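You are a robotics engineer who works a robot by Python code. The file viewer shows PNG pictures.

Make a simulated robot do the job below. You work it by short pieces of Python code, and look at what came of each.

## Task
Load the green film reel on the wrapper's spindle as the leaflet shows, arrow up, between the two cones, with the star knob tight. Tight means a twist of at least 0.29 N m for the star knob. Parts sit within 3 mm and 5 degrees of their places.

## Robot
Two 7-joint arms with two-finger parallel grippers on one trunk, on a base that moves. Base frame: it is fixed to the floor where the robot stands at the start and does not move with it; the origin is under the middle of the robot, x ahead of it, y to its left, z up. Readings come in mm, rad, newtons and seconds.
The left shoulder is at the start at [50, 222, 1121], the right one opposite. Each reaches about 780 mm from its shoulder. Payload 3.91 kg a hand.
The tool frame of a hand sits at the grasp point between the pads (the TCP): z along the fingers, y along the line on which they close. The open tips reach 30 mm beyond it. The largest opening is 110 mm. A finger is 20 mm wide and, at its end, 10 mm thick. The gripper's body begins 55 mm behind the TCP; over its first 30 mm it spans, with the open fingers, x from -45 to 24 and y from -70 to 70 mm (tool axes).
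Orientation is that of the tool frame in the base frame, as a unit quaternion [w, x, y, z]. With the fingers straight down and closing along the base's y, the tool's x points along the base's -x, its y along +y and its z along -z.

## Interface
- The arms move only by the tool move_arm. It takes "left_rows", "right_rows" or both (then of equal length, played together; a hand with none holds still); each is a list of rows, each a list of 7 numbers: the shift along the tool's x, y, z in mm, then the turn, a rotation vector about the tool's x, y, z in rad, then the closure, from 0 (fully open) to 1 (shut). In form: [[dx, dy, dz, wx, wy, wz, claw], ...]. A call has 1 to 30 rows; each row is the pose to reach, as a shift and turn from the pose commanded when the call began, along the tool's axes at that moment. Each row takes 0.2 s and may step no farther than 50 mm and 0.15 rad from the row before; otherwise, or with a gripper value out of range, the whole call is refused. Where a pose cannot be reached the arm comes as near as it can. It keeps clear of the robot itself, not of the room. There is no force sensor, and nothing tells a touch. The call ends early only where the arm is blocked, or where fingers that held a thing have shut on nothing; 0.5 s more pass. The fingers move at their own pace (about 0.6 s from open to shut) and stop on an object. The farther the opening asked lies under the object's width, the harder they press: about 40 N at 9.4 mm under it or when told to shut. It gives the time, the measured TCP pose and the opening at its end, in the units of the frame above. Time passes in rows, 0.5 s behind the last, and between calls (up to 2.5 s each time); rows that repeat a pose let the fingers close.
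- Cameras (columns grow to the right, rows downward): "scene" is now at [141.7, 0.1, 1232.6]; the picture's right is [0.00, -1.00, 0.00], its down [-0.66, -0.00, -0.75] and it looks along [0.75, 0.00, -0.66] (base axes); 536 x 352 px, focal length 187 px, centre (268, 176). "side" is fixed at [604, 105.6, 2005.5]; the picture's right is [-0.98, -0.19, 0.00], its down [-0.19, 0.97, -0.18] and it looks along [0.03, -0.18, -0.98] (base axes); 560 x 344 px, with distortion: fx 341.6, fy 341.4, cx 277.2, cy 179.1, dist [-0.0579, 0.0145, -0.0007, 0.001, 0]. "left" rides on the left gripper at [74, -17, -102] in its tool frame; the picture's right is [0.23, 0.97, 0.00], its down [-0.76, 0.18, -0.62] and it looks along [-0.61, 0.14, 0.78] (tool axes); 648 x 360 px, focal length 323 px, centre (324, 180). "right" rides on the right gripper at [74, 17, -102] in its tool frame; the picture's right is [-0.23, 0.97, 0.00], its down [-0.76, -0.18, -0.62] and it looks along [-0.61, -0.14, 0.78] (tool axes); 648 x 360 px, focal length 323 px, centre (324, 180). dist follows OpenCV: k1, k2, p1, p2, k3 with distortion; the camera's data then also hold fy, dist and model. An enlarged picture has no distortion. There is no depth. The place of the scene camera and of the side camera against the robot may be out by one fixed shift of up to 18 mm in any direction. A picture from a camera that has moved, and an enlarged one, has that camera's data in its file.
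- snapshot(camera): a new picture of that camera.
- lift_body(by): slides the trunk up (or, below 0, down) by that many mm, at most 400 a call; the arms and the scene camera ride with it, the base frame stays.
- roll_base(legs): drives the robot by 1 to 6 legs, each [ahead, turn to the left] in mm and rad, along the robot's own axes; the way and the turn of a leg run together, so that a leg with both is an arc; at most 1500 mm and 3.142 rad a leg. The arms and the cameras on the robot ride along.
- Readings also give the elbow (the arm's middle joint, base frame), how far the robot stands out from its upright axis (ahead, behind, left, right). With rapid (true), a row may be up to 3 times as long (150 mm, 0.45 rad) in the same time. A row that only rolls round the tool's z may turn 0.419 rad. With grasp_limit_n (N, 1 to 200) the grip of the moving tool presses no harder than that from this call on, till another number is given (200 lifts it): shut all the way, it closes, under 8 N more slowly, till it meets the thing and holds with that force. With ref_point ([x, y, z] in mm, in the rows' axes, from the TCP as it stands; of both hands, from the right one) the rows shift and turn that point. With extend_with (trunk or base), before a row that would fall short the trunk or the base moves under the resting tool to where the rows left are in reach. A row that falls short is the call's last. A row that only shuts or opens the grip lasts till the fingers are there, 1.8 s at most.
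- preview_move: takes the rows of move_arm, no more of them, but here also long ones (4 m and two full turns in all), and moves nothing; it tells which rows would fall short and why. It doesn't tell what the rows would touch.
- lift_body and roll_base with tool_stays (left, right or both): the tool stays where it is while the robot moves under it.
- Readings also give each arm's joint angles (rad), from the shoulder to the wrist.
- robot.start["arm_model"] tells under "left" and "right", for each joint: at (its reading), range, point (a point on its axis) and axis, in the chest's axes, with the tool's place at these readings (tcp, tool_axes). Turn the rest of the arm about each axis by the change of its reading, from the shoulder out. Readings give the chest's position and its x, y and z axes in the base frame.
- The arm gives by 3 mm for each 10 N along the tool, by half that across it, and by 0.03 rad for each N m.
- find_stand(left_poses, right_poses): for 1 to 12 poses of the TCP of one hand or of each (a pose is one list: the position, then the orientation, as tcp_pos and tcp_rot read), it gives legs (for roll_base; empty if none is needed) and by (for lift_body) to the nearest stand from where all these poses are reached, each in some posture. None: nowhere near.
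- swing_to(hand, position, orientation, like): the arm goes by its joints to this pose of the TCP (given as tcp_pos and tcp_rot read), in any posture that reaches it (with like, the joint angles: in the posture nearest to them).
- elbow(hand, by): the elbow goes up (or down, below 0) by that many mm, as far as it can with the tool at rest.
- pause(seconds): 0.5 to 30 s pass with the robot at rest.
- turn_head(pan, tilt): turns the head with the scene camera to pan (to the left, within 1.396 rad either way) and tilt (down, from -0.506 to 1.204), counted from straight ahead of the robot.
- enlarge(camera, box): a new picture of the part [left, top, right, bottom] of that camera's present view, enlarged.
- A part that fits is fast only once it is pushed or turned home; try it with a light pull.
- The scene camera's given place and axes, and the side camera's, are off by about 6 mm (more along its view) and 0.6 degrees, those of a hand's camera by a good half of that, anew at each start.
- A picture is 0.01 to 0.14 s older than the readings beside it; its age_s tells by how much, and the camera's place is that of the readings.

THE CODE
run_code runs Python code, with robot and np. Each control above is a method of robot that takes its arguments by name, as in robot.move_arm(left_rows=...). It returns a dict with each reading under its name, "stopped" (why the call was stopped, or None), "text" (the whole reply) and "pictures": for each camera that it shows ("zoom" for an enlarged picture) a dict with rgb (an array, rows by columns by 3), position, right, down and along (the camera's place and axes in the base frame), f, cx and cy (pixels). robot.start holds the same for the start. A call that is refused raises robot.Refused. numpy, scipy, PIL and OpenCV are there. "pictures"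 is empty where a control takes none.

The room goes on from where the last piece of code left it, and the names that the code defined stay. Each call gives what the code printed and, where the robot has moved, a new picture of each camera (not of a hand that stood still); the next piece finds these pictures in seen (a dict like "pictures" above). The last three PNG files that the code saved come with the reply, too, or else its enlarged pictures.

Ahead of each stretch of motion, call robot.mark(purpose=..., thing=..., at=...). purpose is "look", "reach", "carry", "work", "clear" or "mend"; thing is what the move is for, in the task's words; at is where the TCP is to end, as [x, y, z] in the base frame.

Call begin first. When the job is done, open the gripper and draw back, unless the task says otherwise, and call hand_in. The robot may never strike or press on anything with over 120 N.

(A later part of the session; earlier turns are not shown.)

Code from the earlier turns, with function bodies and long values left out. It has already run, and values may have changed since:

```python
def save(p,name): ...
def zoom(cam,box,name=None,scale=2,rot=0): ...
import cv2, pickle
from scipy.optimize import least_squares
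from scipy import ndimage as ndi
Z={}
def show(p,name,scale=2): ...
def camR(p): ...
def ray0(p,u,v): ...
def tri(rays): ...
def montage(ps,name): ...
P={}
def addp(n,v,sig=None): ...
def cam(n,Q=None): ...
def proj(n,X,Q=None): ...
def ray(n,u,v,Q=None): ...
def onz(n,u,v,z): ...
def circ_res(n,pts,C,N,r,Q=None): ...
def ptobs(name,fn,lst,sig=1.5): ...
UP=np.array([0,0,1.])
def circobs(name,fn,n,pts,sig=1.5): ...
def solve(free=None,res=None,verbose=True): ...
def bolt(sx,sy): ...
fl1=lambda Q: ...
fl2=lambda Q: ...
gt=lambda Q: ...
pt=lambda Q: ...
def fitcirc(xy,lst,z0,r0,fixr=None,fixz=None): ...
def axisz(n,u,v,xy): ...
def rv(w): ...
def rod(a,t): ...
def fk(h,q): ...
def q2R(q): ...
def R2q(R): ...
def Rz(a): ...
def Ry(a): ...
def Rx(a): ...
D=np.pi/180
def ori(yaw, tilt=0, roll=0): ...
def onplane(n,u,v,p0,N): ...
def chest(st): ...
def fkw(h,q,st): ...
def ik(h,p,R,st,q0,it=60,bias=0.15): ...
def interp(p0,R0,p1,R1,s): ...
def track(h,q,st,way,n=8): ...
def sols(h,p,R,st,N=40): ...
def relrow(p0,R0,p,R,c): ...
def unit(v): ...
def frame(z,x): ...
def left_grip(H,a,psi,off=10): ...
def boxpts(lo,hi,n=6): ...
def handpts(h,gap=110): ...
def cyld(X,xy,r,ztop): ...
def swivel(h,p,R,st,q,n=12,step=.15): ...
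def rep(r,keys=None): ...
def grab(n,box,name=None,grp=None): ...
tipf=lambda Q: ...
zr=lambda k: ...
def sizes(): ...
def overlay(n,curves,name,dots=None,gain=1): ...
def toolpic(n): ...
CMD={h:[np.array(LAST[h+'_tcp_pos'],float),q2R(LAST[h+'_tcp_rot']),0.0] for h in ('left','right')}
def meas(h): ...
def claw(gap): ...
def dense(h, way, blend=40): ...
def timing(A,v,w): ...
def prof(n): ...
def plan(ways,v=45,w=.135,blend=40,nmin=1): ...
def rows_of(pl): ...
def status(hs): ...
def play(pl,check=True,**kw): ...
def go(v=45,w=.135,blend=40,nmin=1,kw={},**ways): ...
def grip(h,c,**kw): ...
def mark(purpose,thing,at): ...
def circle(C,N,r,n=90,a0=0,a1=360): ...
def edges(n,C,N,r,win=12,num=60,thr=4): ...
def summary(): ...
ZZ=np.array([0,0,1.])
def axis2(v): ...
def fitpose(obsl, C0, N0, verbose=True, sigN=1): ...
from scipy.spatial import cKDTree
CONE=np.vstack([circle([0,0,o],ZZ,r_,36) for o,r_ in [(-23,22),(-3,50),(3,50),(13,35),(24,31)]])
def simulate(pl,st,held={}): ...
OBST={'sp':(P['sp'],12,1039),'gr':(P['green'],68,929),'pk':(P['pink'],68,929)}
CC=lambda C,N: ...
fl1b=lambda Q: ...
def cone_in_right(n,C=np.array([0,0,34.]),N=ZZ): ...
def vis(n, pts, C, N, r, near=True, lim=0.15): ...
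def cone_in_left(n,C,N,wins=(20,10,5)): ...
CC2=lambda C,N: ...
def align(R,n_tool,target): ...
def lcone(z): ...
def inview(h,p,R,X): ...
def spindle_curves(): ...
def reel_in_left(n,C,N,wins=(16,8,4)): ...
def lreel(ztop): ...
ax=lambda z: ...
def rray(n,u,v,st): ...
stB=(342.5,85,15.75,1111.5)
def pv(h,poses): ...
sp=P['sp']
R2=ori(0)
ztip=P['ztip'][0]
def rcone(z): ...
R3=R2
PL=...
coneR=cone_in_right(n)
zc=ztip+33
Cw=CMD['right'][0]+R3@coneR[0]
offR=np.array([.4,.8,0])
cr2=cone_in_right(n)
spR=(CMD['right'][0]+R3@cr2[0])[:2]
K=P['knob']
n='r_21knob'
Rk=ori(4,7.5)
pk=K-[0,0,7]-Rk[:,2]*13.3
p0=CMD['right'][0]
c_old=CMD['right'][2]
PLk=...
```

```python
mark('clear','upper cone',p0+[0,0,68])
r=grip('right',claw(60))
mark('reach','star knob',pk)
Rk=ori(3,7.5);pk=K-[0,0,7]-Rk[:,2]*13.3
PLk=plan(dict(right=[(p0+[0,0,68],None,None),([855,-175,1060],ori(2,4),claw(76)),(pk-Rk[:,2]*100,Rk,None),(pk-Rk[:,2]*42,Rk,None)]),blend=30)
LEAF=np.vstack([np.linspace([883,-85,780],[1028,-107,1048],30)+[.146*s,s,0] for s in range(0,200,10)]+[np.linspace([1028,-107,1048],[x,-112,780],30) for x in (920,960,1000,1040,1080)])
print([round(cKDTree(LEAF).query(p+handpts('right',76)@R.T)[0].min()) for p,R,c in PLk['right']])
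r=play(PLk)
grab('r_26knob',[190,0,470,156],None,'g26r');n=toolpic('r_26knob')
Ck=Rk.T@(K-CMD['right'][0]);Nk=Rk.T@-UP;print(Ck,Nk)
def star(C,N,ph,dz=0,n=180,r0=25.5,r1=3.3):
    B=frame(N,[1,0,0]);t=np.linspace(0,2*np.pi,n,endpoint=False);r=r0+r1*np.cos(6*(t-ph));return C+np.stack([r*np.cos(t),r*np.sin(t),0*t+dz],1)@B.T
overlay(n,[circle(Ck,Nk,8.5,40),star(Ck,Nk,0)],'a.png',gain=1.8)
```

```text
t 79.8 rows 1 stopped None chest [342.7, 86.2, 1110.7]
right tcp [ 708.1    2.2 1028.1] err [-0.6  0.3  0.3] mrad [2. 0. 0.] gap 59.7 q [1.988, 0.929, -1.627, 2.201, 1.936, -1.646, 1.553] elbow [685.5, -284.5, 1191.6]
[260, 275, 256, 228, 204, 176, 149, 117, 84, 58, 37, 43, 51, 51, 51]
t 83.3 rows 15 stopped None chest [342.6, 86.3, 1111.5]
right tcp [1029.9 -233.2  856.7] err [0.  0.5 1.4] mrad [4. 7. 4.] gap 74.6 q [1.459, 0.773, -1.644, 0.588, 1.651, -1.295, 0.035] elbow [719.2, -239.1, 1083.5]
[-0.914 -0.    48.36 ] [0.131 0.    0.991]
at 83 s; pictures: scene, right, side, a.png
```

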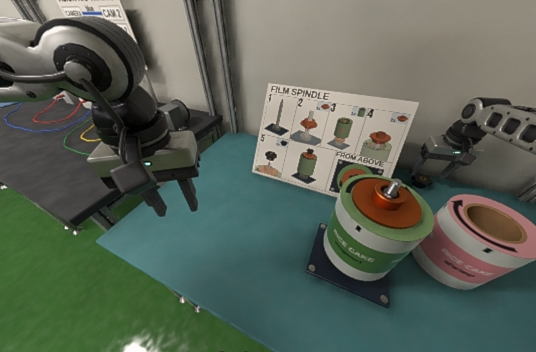

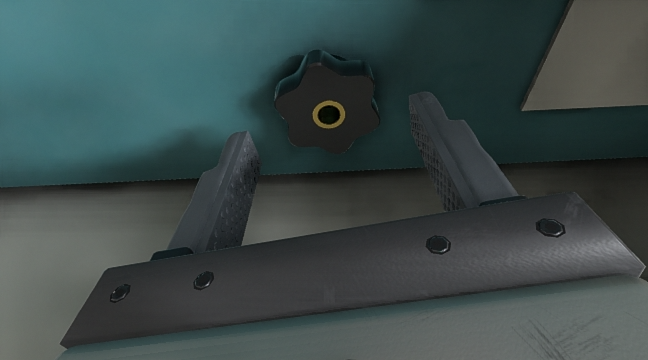

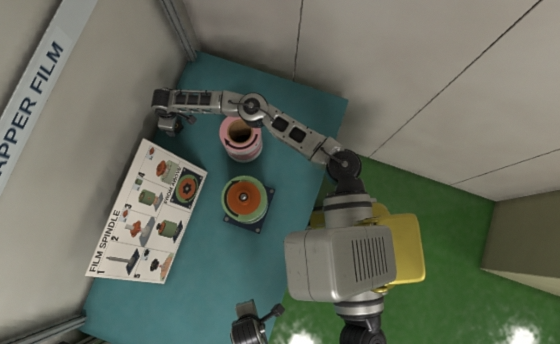

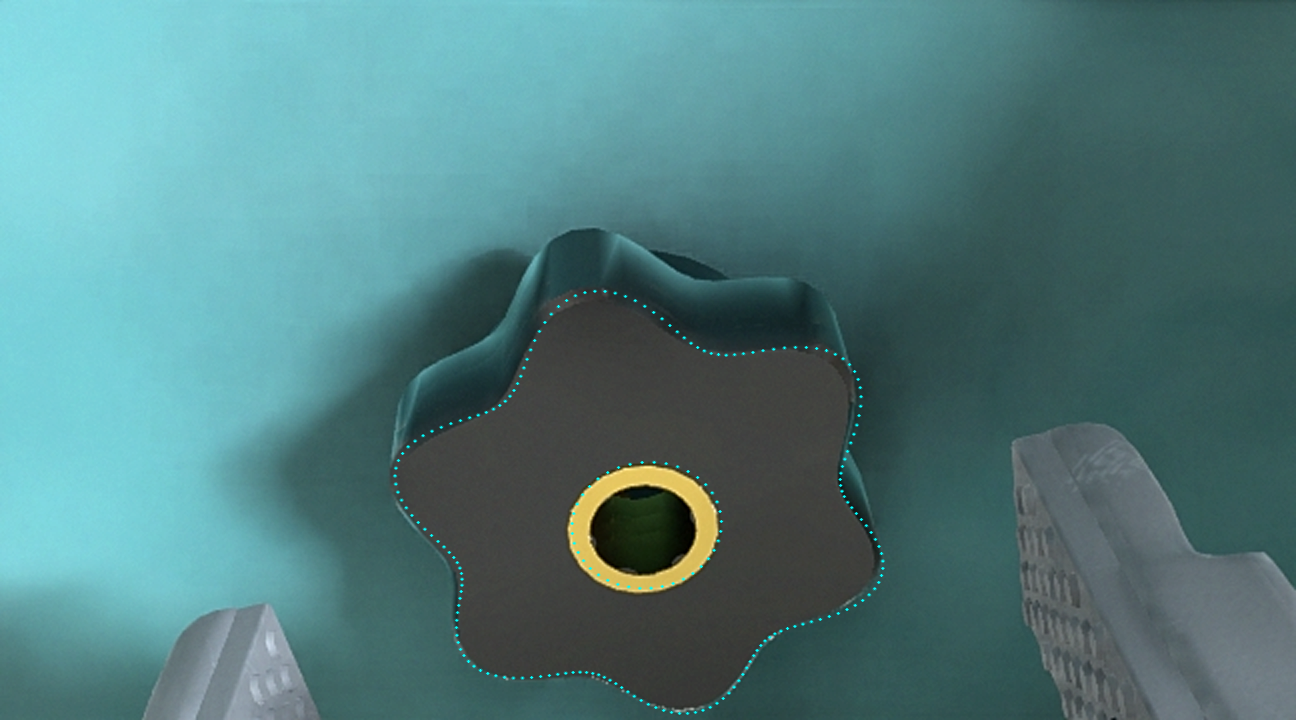

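```python
pk2=pk+Rk@[-.3,-.3,0]
r=go(right=[(pk2,None,claw(66))],v=20)
r=play({'right':[(pk2,Rk,1.0)]*4},check=False)
def ring(n,C,N,z=None):
    # centre of the brass ring, with the axis given
    for win in (12,6):
        e=edges(n,C,N,8.5,win=win,num=48)
        s=least_squares(lambda x:circ_res(n,e,x,N,8.5),C,loss='cauchy');C=s.x
    return C,e
grab('r_27knob',[215,80,445,208],None,'g27r');n=toolpic('r_27knob')
Ck=Rk.T@(K-pk)
Ck2,e=ring(n,Ck,Nk);print(Ck,Ck2);print(fitpose([(n,e,0,8.5)],Ck2,Nk))
overlay(n,[circle(Ck2,Nk,8.5,40),star(Ck2,Nk,0),star(Ck2,Nk,0,15.6),circle(Ck2+Nk*27.7,Nk,20)],'a.png',gain=1.8)
```

```text
t 84.4 rows 4 stopped None chest [342.8, 86.3, 1111.5]
right tcp [1033.9 -232.7  814.1] err [-1.8  1.   0.4] mrad [ 2.  5. -0.] gap 67.5 q [1.363, 0.663, -1.602, 0.379, 1.672, -1.234, -0.072] elbow [726.9, -211.4, 1061.8]
t 85.6 rows 4 stopped None chest [342.6, 86.2, 1111.5]
right tcp [1033.9 -232.8  814.4] err [-1.8  0.9  0.7] mrad [ 3.  3. -0.] gap 55.0 q [1.363, 0.665, -1.602, 0.38, 1.672, -1.234, -0.072] elbow [733.4, -207.7, 1062.5]
[-0.914 -0.     6.36 ] [-1.689 -0.038  5.993]
fit [-1.79 -0.06  6.14] [ 0.127 -0.002  0.992] med res 0.29 n 50 inl 50
(array([-1.794, -0.056,  6.144]), array([ 0.127, -0.002,  0.992]))
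at 86 s; pictures: scene, right, side, a.png
```

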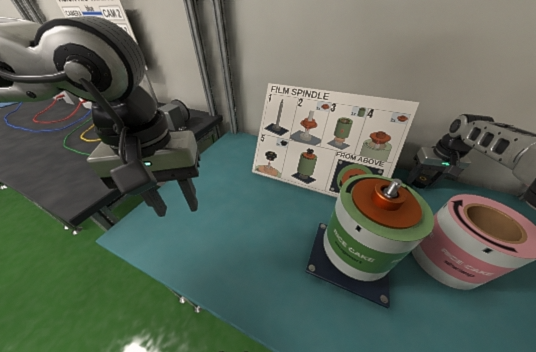

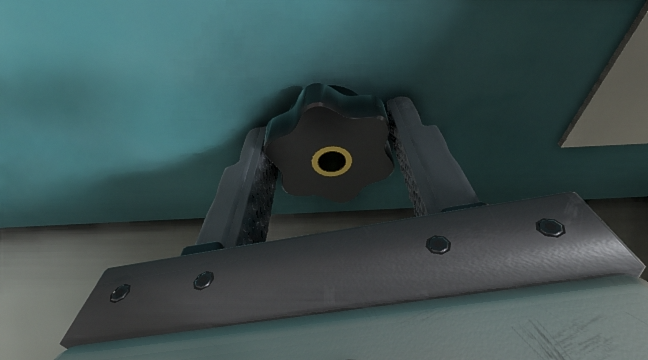

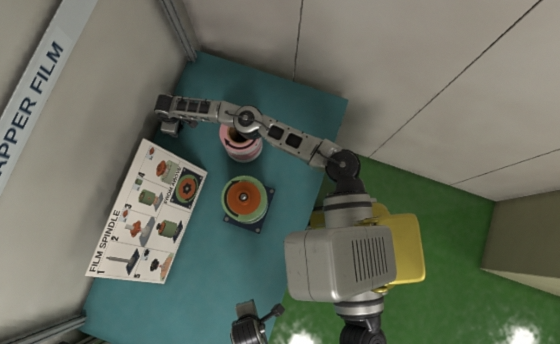

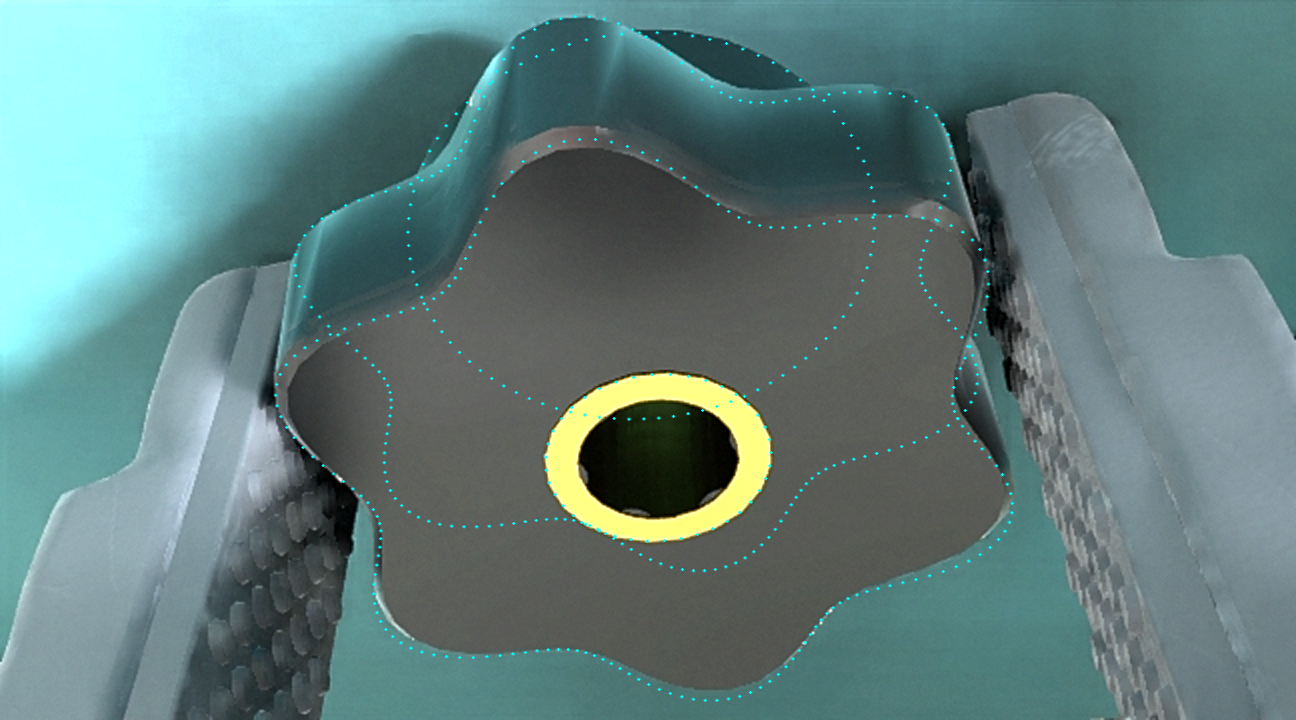

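```python
knobC,knobN=Ck2,unit([.129,-.002,.992]);HK=27.7
Rk0=align(ori(0,7.5),knobN,-UP)
def kpose(zbot,yaw,xy=None):
    R=Rz(yaw*D)@Rk0;return np.r_[spR if xy is None else xy,zbot]-R@(knobC+knobN*HK),R
Y0=250
way=[(pk2-Rk[:,2]*90,Rk,None),(*kpose(990,5,[900,-205]),None),(*kpose(1055,105,[815,-120]),None),(*kpose(1075,230),None),(*kpose(ztip+6,Y0),None)]
PL=plan(dict(right=way),v=32,w=.33,blend=30)
simulate(PL,stB)
print([round(cKDTree(LEAF).query(p+handpts('right',56)@R.T)[0].min()) for p,R,c in PL['right']])
print(robot.preview_move(**rows_of(PL))['text'])
print(pv('right',[(p,R) for p,R,c in PL['right'][::2]]+[kpose(ztip-4,y) for y in range(250,-91,-30)]))
```

```text
0  right e0 m0.43 sp136 pk56 gr98 tab15 elb[ 726. -223. 1068.] hands 546
1  right e0 m0.55 sp149 pk66 gr114 tab40 elb[ 720. -240. 1082.] hands 540
2  right e0 m0.65 sp162 pk68 gr128 tab72 elb[ 714. -254. 1098.] hands 534
3  right e0 m0.61 sp176 pk74 gr143 tab100 elb[ 703. -275. 1112.] hands 524
4  right e0 m0.56 sp190 pk83 gr157 tab123 elb[ 687. -298. 1121.] hands 509
5  right e0 m0.51 sp200 pk100 gr166 tab144 elb[ 671. -316. 1128.] hands 495
6  right e0 m0.45 sp207 pk98 gr161 tab166 elb[ 657. -330. 1134.] hands 481
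7  right e0 m0.39 sp196 pk83 gr156 tab187 elb[ 645. -340. 1138.] hands 469
8  right e0 m0.33 sp190 pk79 gr157 tab209 elb[ 634. -349. 1142.] hands 454
9  right e0 m0.29 sp176 pk83 gr144 tab223 elb[ 629. -353. 1144.] hands 439
10  right e0 m0.26 sp166 pk90 gr142 tab236 elb[ 628. -353. 1146.] hands 414
11  right e0 m0.23 sp149 pk100 gr134 tab248 elb[ 629. -352. 1150.] hands 391
12  right e0 m0.19 sp138 pk112 gr115 tab260 elb[ 633. -348. 1154.] hands 378
13  right e0 m0.14 sp142 pk124 gr102 tab272 elb[ 638. -342. 1160.] hands 376
14  right e0 m0.11 sp123 pk133 gr91 tab279 elb[ 645. -335. 1165.] hands 358
15  right e0 m0.09 sp102 pk139 gr80 tab282 elb[ 653. -327. 1170.] hands 330
16  right e0 m0.08 sp76 pk148 gr72 tab285 elb[ 662. -316. 1176.] hands 291
17  right e0 m0.06 sp54 pk160 gr71 tab288 elb[ 672. -303. 1183.] hands 260
18  right e0 m0.05 sp40 pk174 gr73 tab291 elb[ 681. -288. 1190.] hands 242
19  right e0 m0.05 sp35 pk189 gr76 tab294 elb[ 690. -271. 1198.] hands 220
20  right e0 m0.05 sp37 pk202 gr79 tab296 elb[ 698. -253. 1205.] hands 195
21  right e0 m0.07 sp20 pk194 gr62 tab279 elb[ 702. -251. 1199.] hands 195
22  right e0 m0.09 sp9 pk187 gr51 tab268 elb[ 703. -252. 1195.] hands 181
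{'left': array([ 2.064,  0.856, -1.798,  2.213, -1.228,  1.508, -1.626]), 'right': array([ 1.946,  0.8  , -1.443,  2.039,  2.039, -1.918, -2.771])}
[50, 51, 52, 50, 45, 42, 54, 76, 98, 119, 133, 127, 131, 147, 163, 187, 190, 198, 209, 231, 264, 257, 252]
right hand would fall short: row 19, 20, 21, 22 (row 19: joint 3, 7 at its end (1 is at the shoulder); short by 5.0 mm and 0.925 rad; another posture of the arm reaches the last pose; with extend_with the robot looks for a place from which the rows are in reach)
right hand would fall short: row 10, 11, 12, 14, 15, 16 (row 10: joint 3, 7 at its end (1 is at the shoulder); short by 9.0 mm and 0.908 rad; another posture of the arm reaches the last pose; with extend_with the robot looks for a
at 86 s; pictures: scene, side
```

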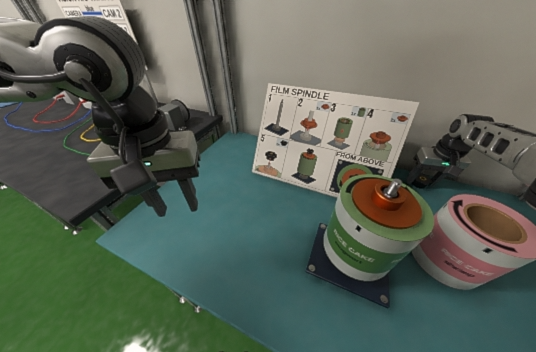

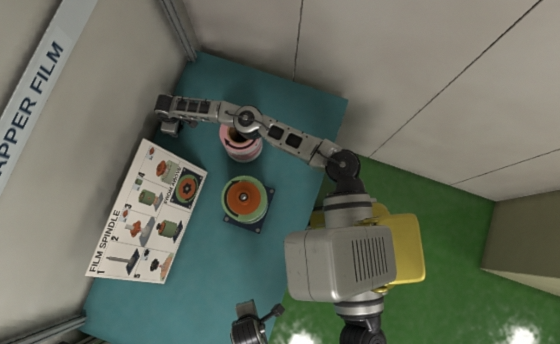

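```python
def unwrap(rows):
    prev=np.zeros(3)
    for r_ in rows:
        w=np.array(r_[3:6]);a=np.linalg.norm(w);ax_=w/a if a>1e-9 else (unit(prev) if np.linalg.norm(prev)>1e-9 else ZZ)
        w=min([w+2*np.pi*k*ax_ for k in (-2,-1,0,1,2)],key=lambda x:np.linalg.norm(x-prev));r_[3:6]=[float(x) for x in w];prev=w
    return rows
def rows_of(pl): return {h+'_rows':unwrap([relrow(CMD[h][0],CMD[h][1],*x) for x in L]) for h,L in pl.items()}
def pv(h,poses): return robot.preview_move(**rows_of({h:[(p,R,CMD[h][2]) for p,R in poses]}))['text'][:330]
print(robot.preview_move(**rows_of(PL))['text'])
print(np.linalg.norm(np.diff(np.array(rows_of(PL)['right_rows'])[:,3:6],axis=0),axis=1).round(2))
print(pv('right',[(p,R) for p,R,c in PL['right'][::2]]+[kpose(ztip-4,y) for y in range(250,-81,-30)]))
```

```text
every row is in reach
[0.   0.   0.   0.01 0.01 0.01 0.01 0.03 0.27 0.33 0.33 0.33 0.33 0.33 0.33 0.33 0.33 0.33 0.33 0.33 0.26 0.13]
every row is in reach
at 86 s; pictures: scene, side
```

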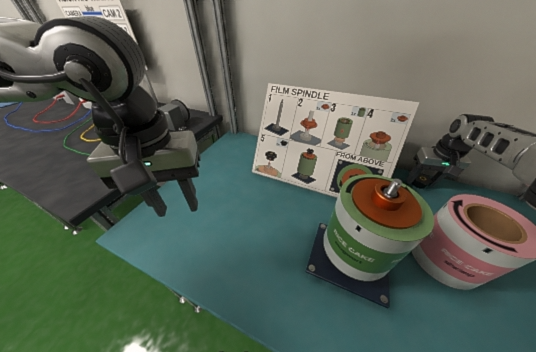

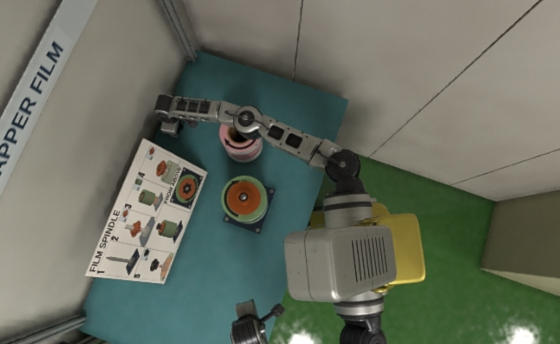

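```python
way[-1]=(*kpose(ztip+8,Y0),None)
PL=plan(dict(right=way),v=30,w=.30,blend=30)
mark('carry','star knob',kpose(ztip,Y0)[0])
r=play(PL,rapid=True)
grab('r_28knob',[215,80,445,208],None,'g28r');n=toolpic('r_28knob');print(ring(n,knobC,knobN)[0],knobC)
KC=lambda C,N:[circle(C,N,8.5,40),star(C,N,0),star(C,N,0,15.6),circle(C+N*HK,N,20)]
overlay(n,KC(knobC,knobN),'a.png',gain=1.6)
grab('r_28all',[130,0,530,222],None,'g28r');n=toolpic('r_28all')
def axpt(z,zbot): return knobC+knobN*(HK+zbot-z)
overlay(n,[circle(axpt(z,ztip+8),knobN,r_) for z,r_ in [(997.5,50),(991.5,68.05),(1016.5,22)]],'b.png',gain=1.3)
grab('sc_28knob',[350,140,450,215],None,'g28sc')
p,R=CMD['right'][:2]
overlay('sc_28knob',[p+c@R.T for c in KC(knobC,knobN)[::3]]+spindle_curves()[:2]+[circle(np.r_[sp,1016.5],UP,22)],'c.png',gain=1.7)
```

```text
t 91.0 rows 25 stopped None chest [342.7, 86.2, 1111.4]
right tcp [ 710.     3.3 1082.7] err [-0.4 -0.7  1.5] mrad [ 2. -2.  9.] gap 55.0 q [2.039, 0.806, -1.541, 2.04, 2.07, -1.866, -2.806] elbow [695.2, -253.4, 1211.1]
[-1.776 -0.067  6.151] [-1.689 -0.038  5.993]
at 91 s; pictures: scene, right, side, a.png, b.png, c.png
```

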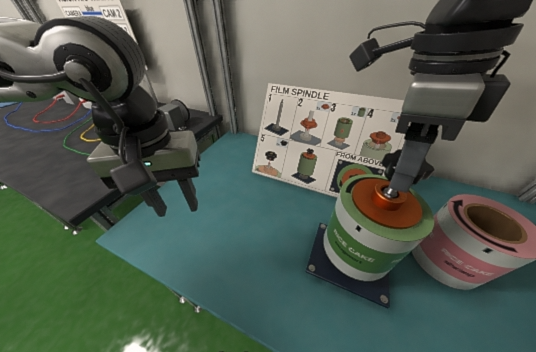

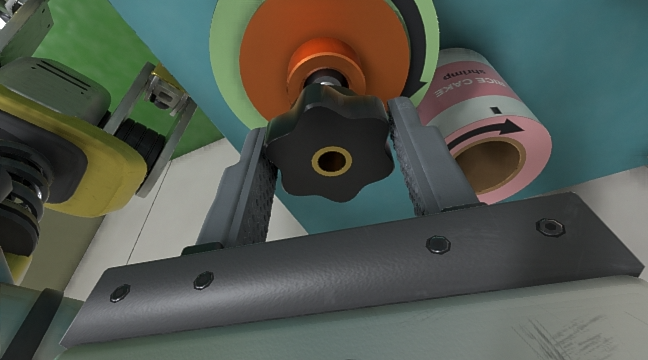

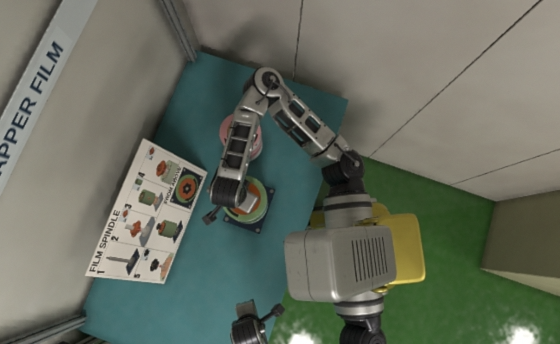

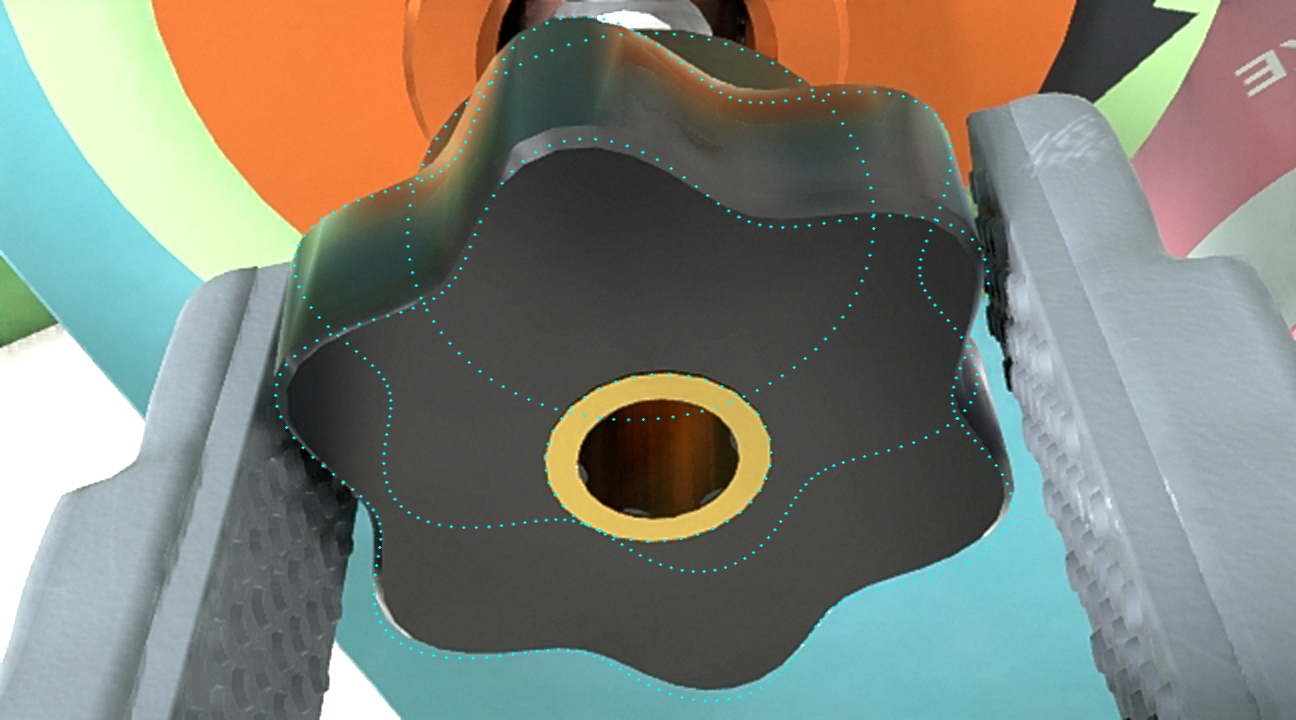

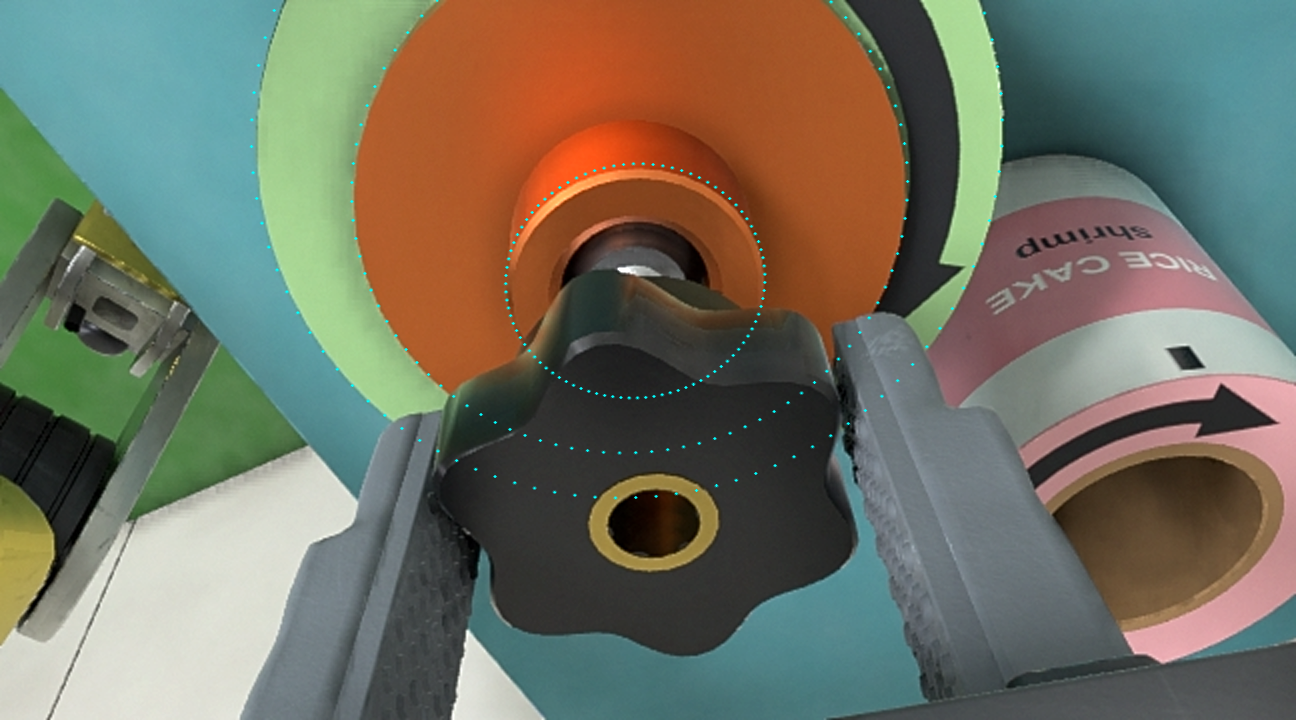

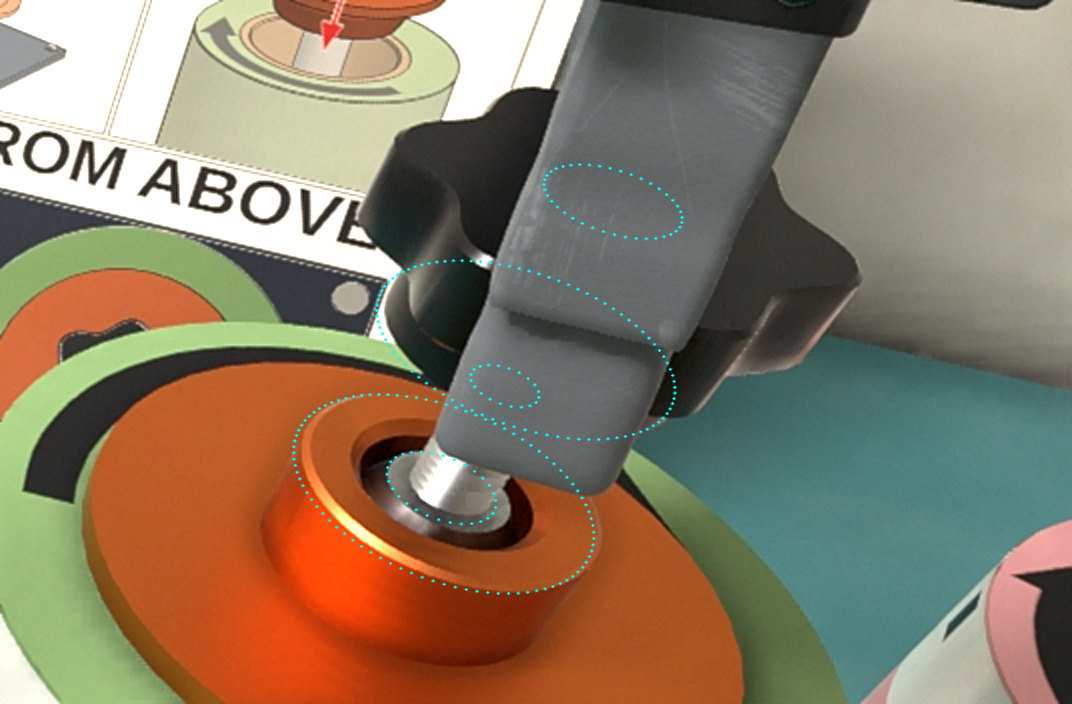

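```python
knobC=np.array([-1.776,-.067,6.15]);cnt=[30]
def look(name='a.png',C0=None):
    cnt[0]+=1;n='r_%dall'%cnt[0];grab(n,[130,0,530,222]);n=toolpic(n)
    p,R=meas('right');N=CMD['right'][1].T@-UP;C=R.T@(np.r_[sp,994.5]-p)
    for win in (16,8,5):
        ob=[(n,edges(n,C+N*o,N,r_,win=win,num=120),o,r_) for o,r_ in [(-3,50),(3,68.0)]]
        C,N2=fitpose(ob,C,N,verbose=False,sigN=.0005)
    # brass ring by colour
    im=np.asarray(Z[n]['rgb']).astype(np.uint8);hsv=cv2.cvtColor(im,cv2.COLOR_RGB2HSV)
    m=(hsv[...,0]>=18)&(hsv[...,0]<=30)&(hsv[...,1]>90)&(hsv[...,2]>40);m[:,:250]=0;m[:,400:]=0;m[:170]=0
    lab,k=ndi.label(m);i=np.argmax(ndi.sum(m,lab,range(1,k+1)))+1;ys,xs=np.nonzero(lab==i)
    o,d=ray(n,xs.min()+xs.max()+1,ys.min()+ys.max()+1);X,res=tri([(o,d),(C,N)])
    Xk=ring(n,X,N)[0]
    dv=Xk-C;lat=dv-N*(dv@N)
    out=dict(top_axis=994.5-(X-C)@N,top_ring=994.5-dv@N,Xk=Xk,C=C,N=N,lat=lat)
    print('knob top z: on axis %.2f, by ring %.2f | knob in tool'%(out['top_axis'],out['top_ring']),Xk.round(2),'lateral (tool)',lat.round(2),'stack',C.round(2),(N2-N).round(4))
    if name: overlay(n,[circle(C+N*o,N,r_) for o,r_ in [(-3,50),(3,68),(-22,22)]]+[circle(Xk,N,8.5,30)],name,gain=1.4)
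    return out
o=look();print('lateral world',CMD['right'][1]@o['lat'],'cmd top',ztip+8+HK)
dv=knobC-o['C'];print(dv-o['N']*(dv@o['N']),994.5-dv@o['N'])
```

```text
knob top z: on axis 1074.57, by ring 1076.25 | knob in tool [-1.5  -0.03  5.75] lateral (tool) [ 1.34  0.21 -0.17] stack [ 7.7 -0.4 87. ] [-0.     0.012 -0.   ]
lateral world [ 0.663  1.196 -0.   ] cmd top 1075.492273331171
[ 1.017  0.175 -0.132] 1075.8935363838045
at 91 s; pictures: a.png
```

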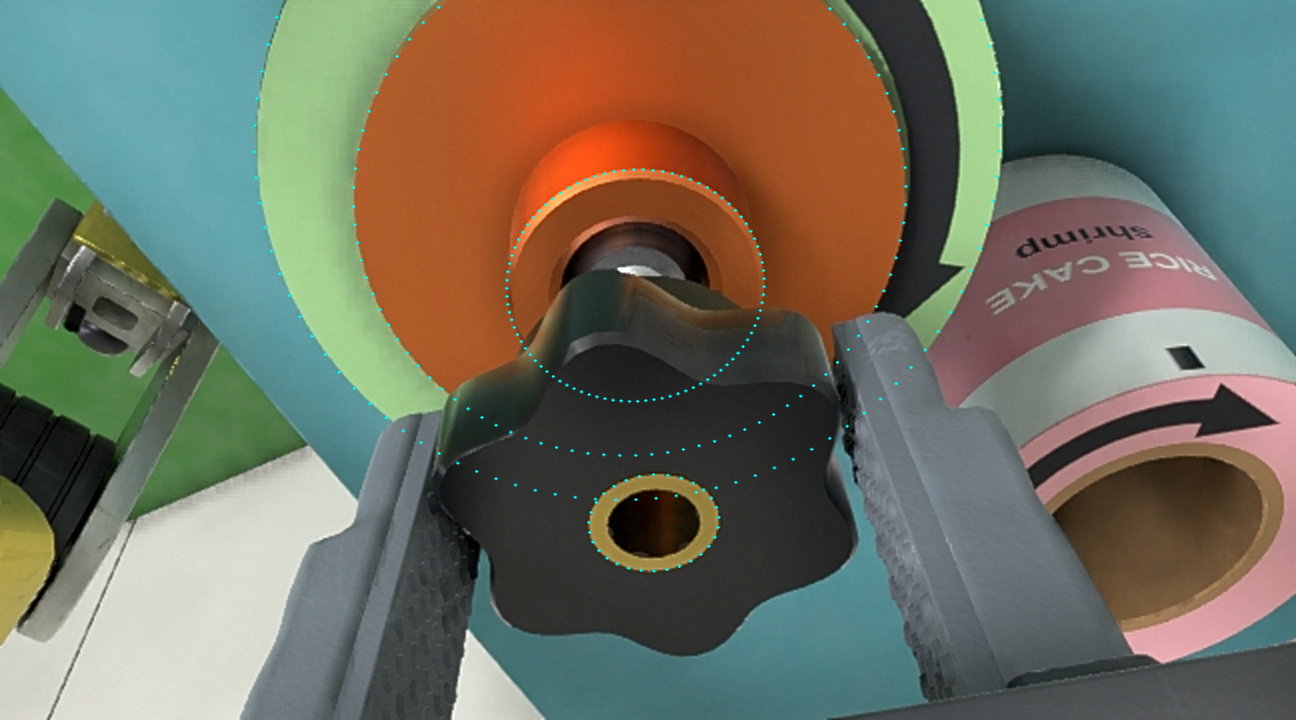

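```python
spR=spR-[.3,.55]
r=go(right=[(*kpose(ztip-5,Y0),None)],v=5)
o=look();dv=knobC-o['C'];print('held: lateral',dv-o['N']*(dv@o['N']),'top',994.5-dv@o['N'],'cmd top',ztip-5+HK)
```

```text
t 92.3 rows 5 stopped None chest [342.6, 86.2, 1111.4]
right tcp [ 708.1    3.9 1069.5] err [-2.1  0.4  1.1] mrad [ 3. -1.  2.] gap 55.0 q [2.014, 0.817, -1.552, 2.066, 2.046, -1.843, -2.794] elbow [694.9, -255.4, 1204.0]
knob top z: on axis 1062.97, by ring 1063.68 | knob in tool [-1.52 -0.03  5.79] lateral (tool) [ 0.52 -0.26 -0.07] stack [ 6.88  0.1  74.46] [-0.     0.011  0.   ]
held: lateral [ 0.225 -0.3   -0.03 ] top 1063.3514797159771 cmd top 1062.492273331171
at 92 s; pictures: scene, right, side, a.png
```

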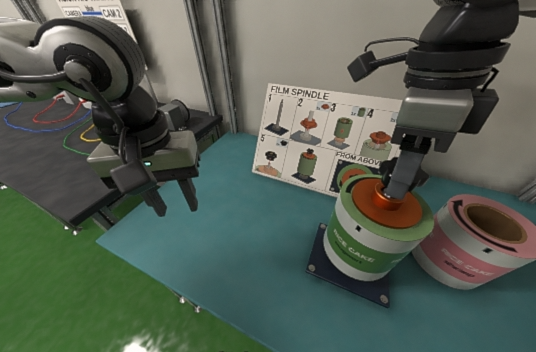

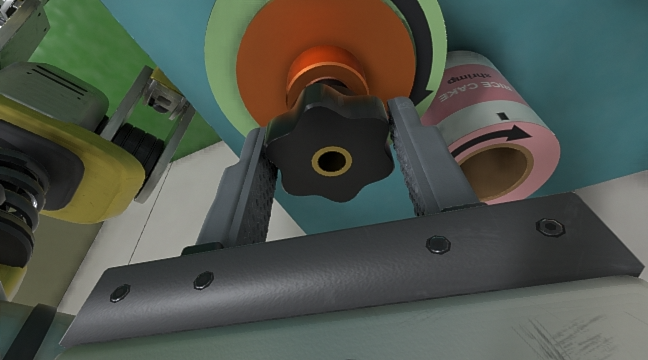

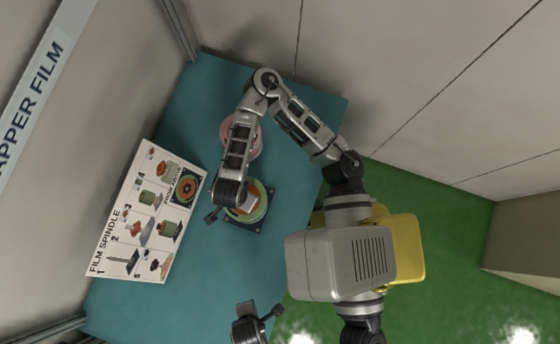

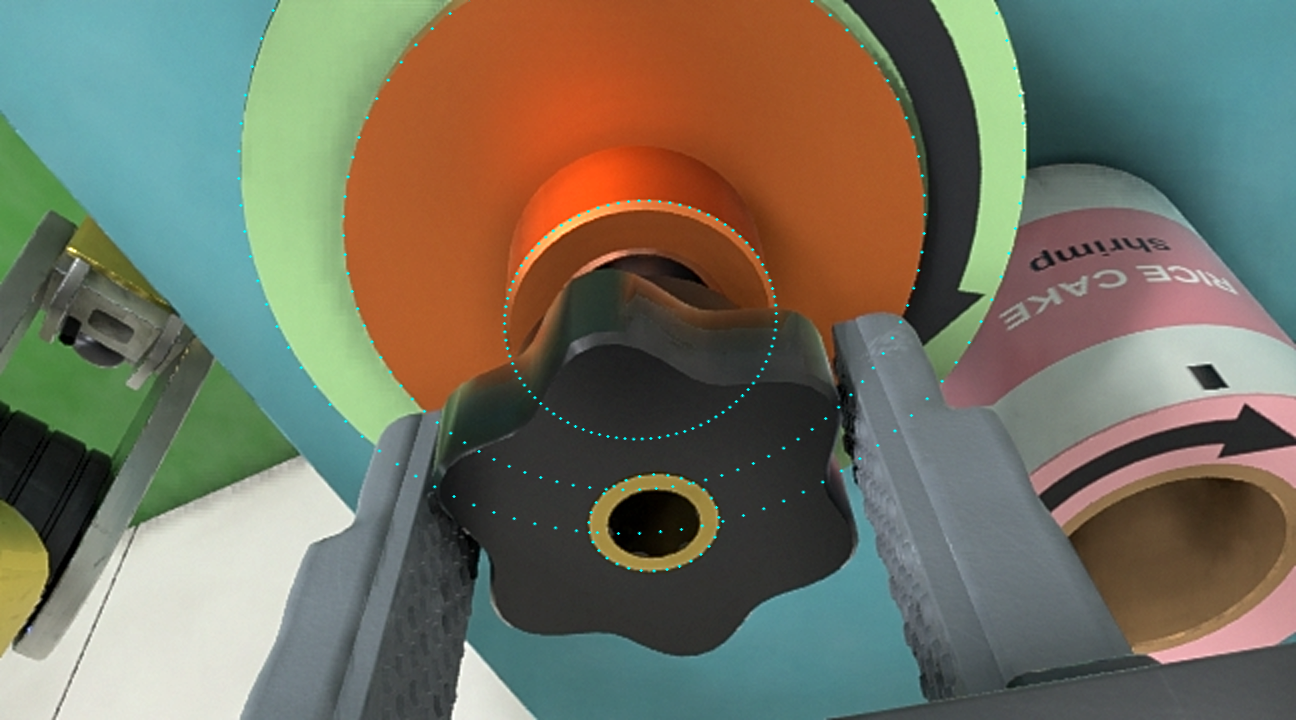

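```python
zb=ztip-5
def held(name='a.png'):
    o=look(name);dv=knobC-o['C'];top=994.5-dv@o['N'];print('held: lateral',(dv-o['N']*(dv@o['N'])).round(2),'top %.2f'%top,'lag %.2f'%(top-zb-HK));o['top']=top;o['lag']=o['top_ring']-.35-zb-HK;return o
for i in range(3):
    zb-=4
    r=play({'right':[(*kpose(zb+2,Y0),1.0),(*kpose(zb,Y0),1.0)]},check=False)
    o=held()
    if o['lag']>2: break
```

```text
t 93.0 rows 2 stopped None chest [342.7, 86.2, 1111.4]
right tcp [ 709.4    4.3 1063.9] err [-0.8  0.8 -0.5] mrad [2. 1. 2.] gap 55.0 q [2.005, 0.82, -1.553, 2.073, 2.037, -1.836, -2.794] elbow [694.7, -260.9, 1203.3]
knob top z: on axis 1058.43, by ring 1059.16 | knob in tool [-1.54 -0.04  5.81] lateral (tool) [ 0.52 -0.2  -0.07] stack [ 6.27  0.03 70.  ] [-0.     0.012 -0.   ]
held: lateral [ 0.25 -0.23 -0.03] top 1058.85 lag 0.36
t 93.9 rows 2 stopped None chest [342.6, 86.2, 1111.4]
right tcp [ 709.     3.6 1060.2] err [-1.2  0.1 -0.2] mrad [2. 1. 2.] gap 55.0 q [1.997, 0.824, -1.557, 2.08, 2.028, -1.829, -2.793] elbow [696.1, -259.2, 1201.7]
knob top z: on axis 1054.80, by ring 1055.58 | knob in tool [-1.49 -0.02  5.74] lateral (tool) [ 0.4  -0.19 -0.05] stack [ 5.99  0.05 66.37] [-0.     0.011 -0.   ]
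held: lateral [ 0.07 -0.24 -0.01] top 1055.22 lag 0.72
t 94.7 rows 2 stopped None chest [342.4, 86.2, 1111.5]
right tcp [ 708.4    2.2 1058.7] err [-1.8 -1.3  2.3] mrad [ 3. -1.  2.] gap 55.0 q [1.991, 0.826, -1.559, 2.086, 2.021, -1.826, -2.793] elbow [697.0, -259.5, 1202.5]
knob top z: on axis 1052.69, by ring 1053.04 | knob in tool [-1.59 -0.03  5.93] lateral (tool) [-0.15 -0.13  0.02] stack [ 6.11 -0.02 63.96] [-0.     0.009 -0.   ]
held: lateral [-0.36 -0.16  0.05] top 1052.84 lag 2.35
at 95 s; pictures: scene, right, side, a.png
```

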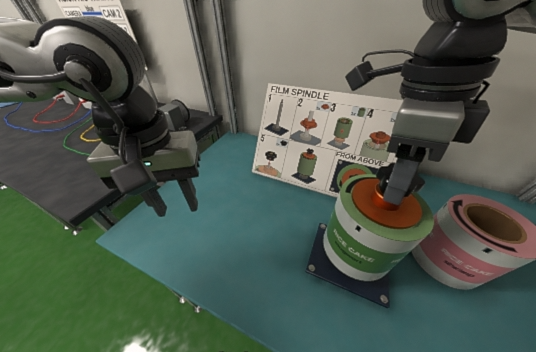

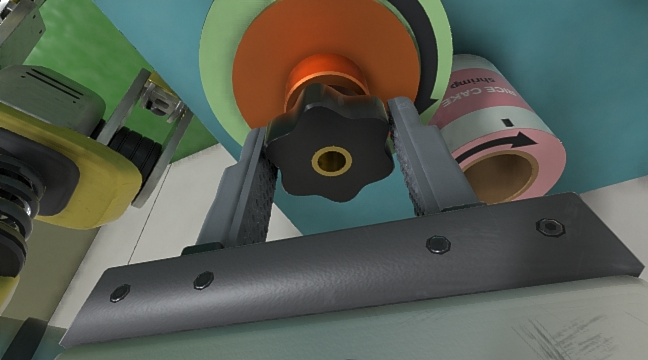

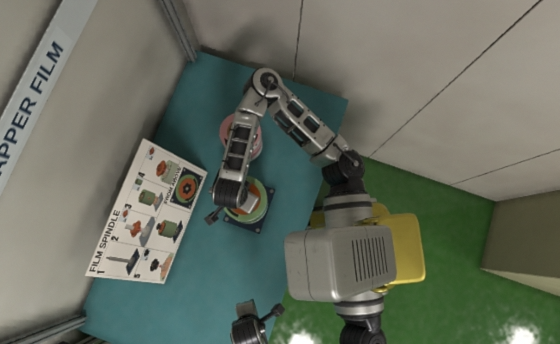

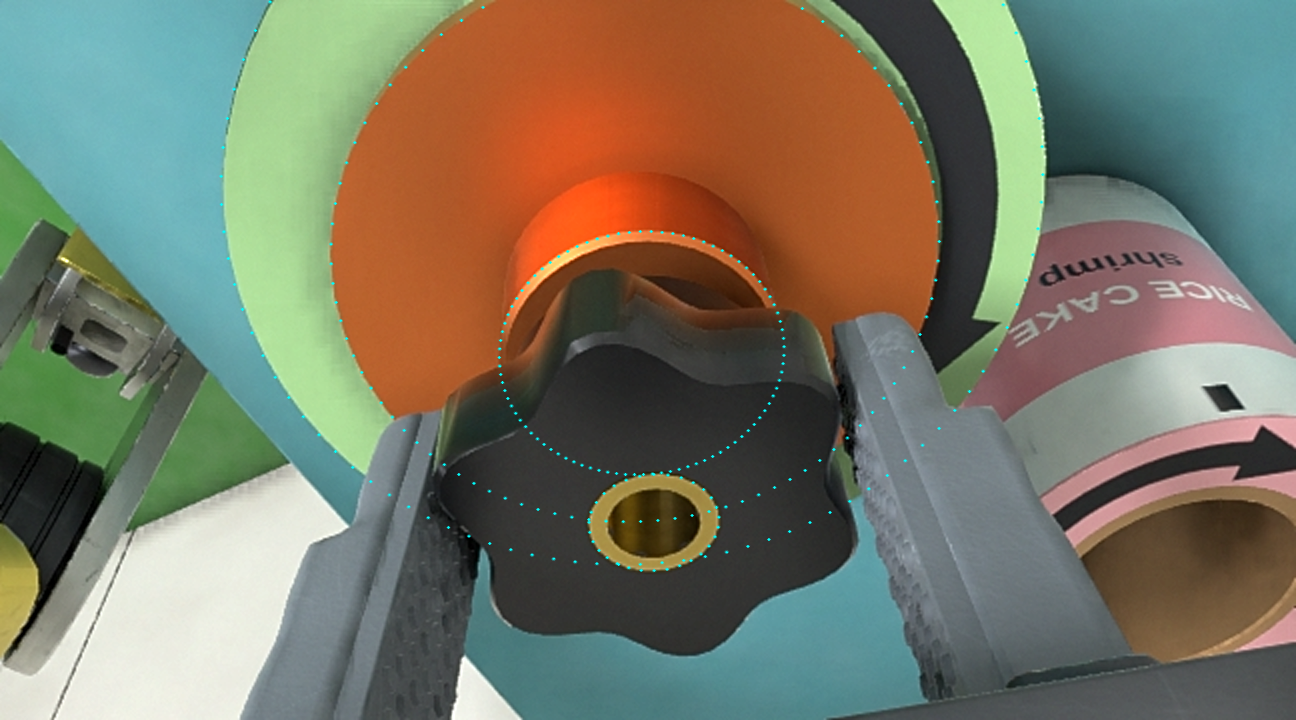

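```python
def stroke(posef,y0,y1,z0,z1,c,w):
    n=1
    while prof(n)[1]<abs(y1-y0)*D/w: n+=1
    return [(*posef(z0+(z1-z0)*s,y0+(y1-y0)*s),c) for s in prof(n)[0]]
Y1=-72;z1=zb-1.75*(Y0-Y1)/360
mark('work','star knob',kpose(z1,Y1)[0])
r=play({'right':stroke(kpose,Y0,Y1,zb,z1,1.0,.28)},rapid=True);zb=z1
o=held()
grab('sc_40knob',[345,150,445,225],None,'g40sc');overlay('sc_40knob',[],'c.png',gain=1.7)
```

```text
t 99.5 rows 22 stopped None chest [343.1, 85.1, 1112.7]
right tcp [ 708.4    2.5 1057.6] err [-0.1 -1.1  2.8] mrad [-1. -2.  4.] gap 55.0 q [2.562, 0.696, -2.196, 2.143, 2.178, -1.431, 2.66] elbow [634.7, -248.2, 1307.2]
knob top z: on axis 1051.08, by ring 1051.45 | knob in tool [-1.48 -0.02  5.89] lateral (tool) [ 0.01 -0.34 -0.  ] stack [ 5.86  0.21 62.37] [-0.     0.006  0.   ]
held: lateral [-0.32 -0.39  0.04] top 1051.24 lag 2.31
at 99 s; pictures: scene, right, side, a.png, c.png
```

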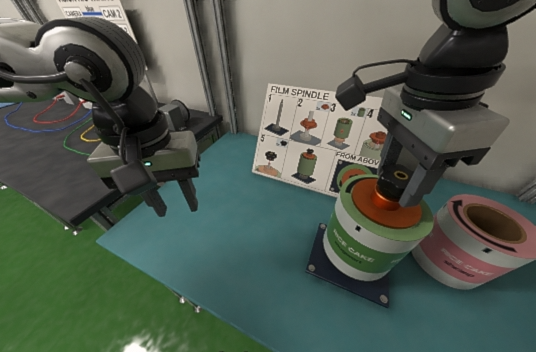

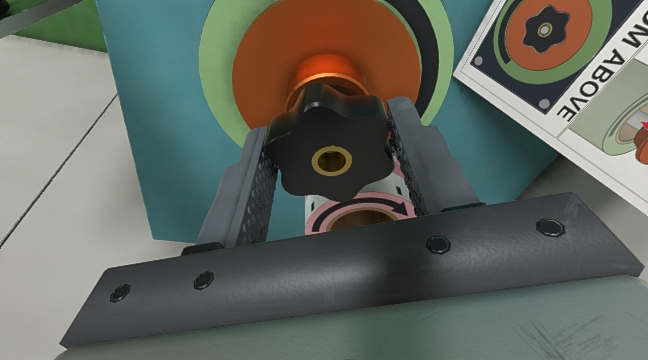

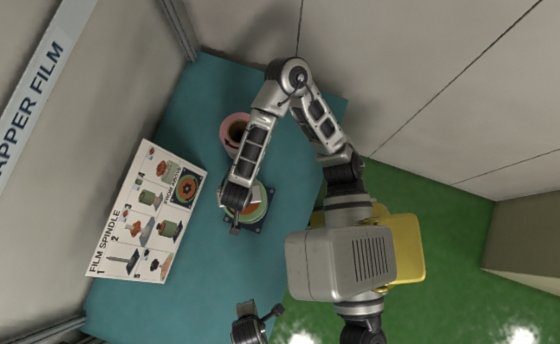

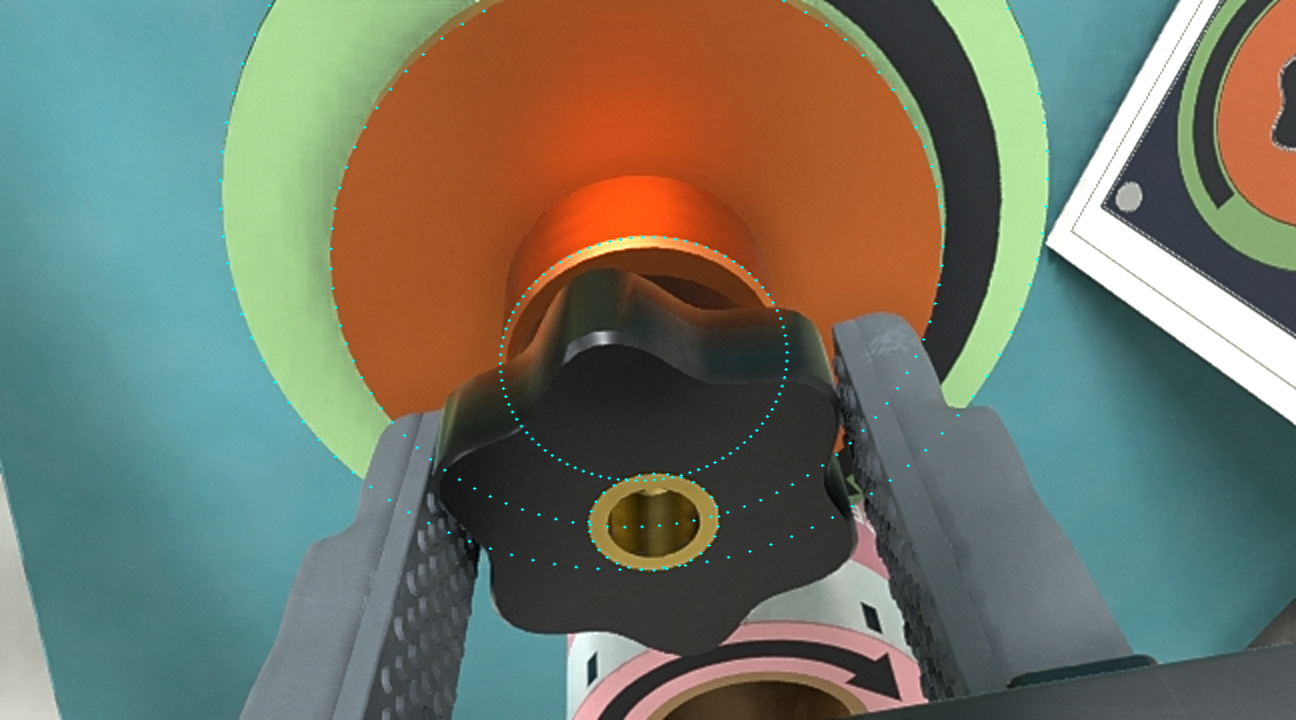

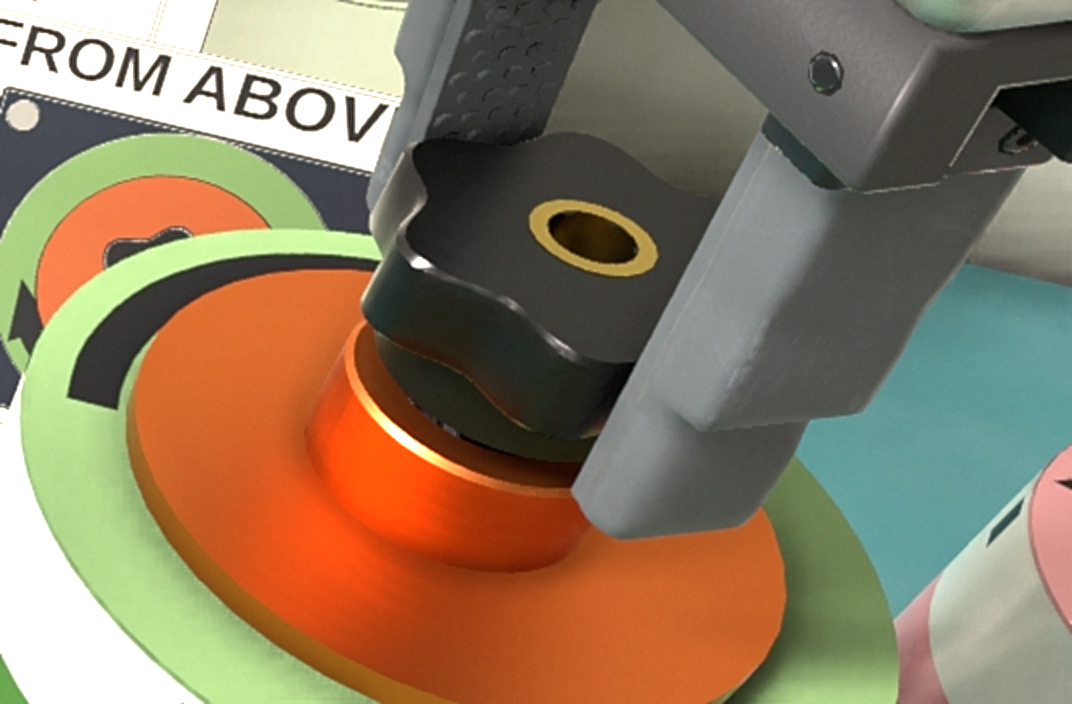

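```python
def vpose(top,yaw): return np.r_[spR,top+6.0],ori(yaw)
top=1051.2;YA,YB=228,-72;CO=claw(70)
def backpose(s,yaw):
    pa,Ra=kpose(zb,yaw);pb,Rb=vpose(top-.6,yaw);return interp(pa,Ra,pb,Rb,min(1,s*2.5))
L=[(CMD['right'][0],CMD['right'][1],CO)]+stroke(backpose,YB,YA,0,1,CO,.40)
r=play({'right':L},rapid=True)
o=look();print('lat world',CMD['right'][1]@(o['C']-o['N']*(o['C']@o['N'])))
```

```text
t 103.3 rows 16 stopped None chest [342.8, 85.6, 1112.2]
right tcp [ 708.6    0.6 1057.3] err [-0.7 -0.6  0.7] mrad [ 1. -2.  5.] gap 70.0 q [1.976, 0.918, -1.515, 2.155, 1.988, -1.74, -2.428] elbow [686.3, -277.3, 1189.2]
knob top z: on axis 1051.83, by ring 1051.65 | knob in tool [-0.27 -0.18  5.73] lateral (tool) [-0.24 -0.04  0.  ] stack [-0.04 -0.14 62.88] [-0.     0.011 -0.   ]
lat world [-0.125  0.063  0.   ]
at 103 s; pictures: scene, right, side, a.png
```

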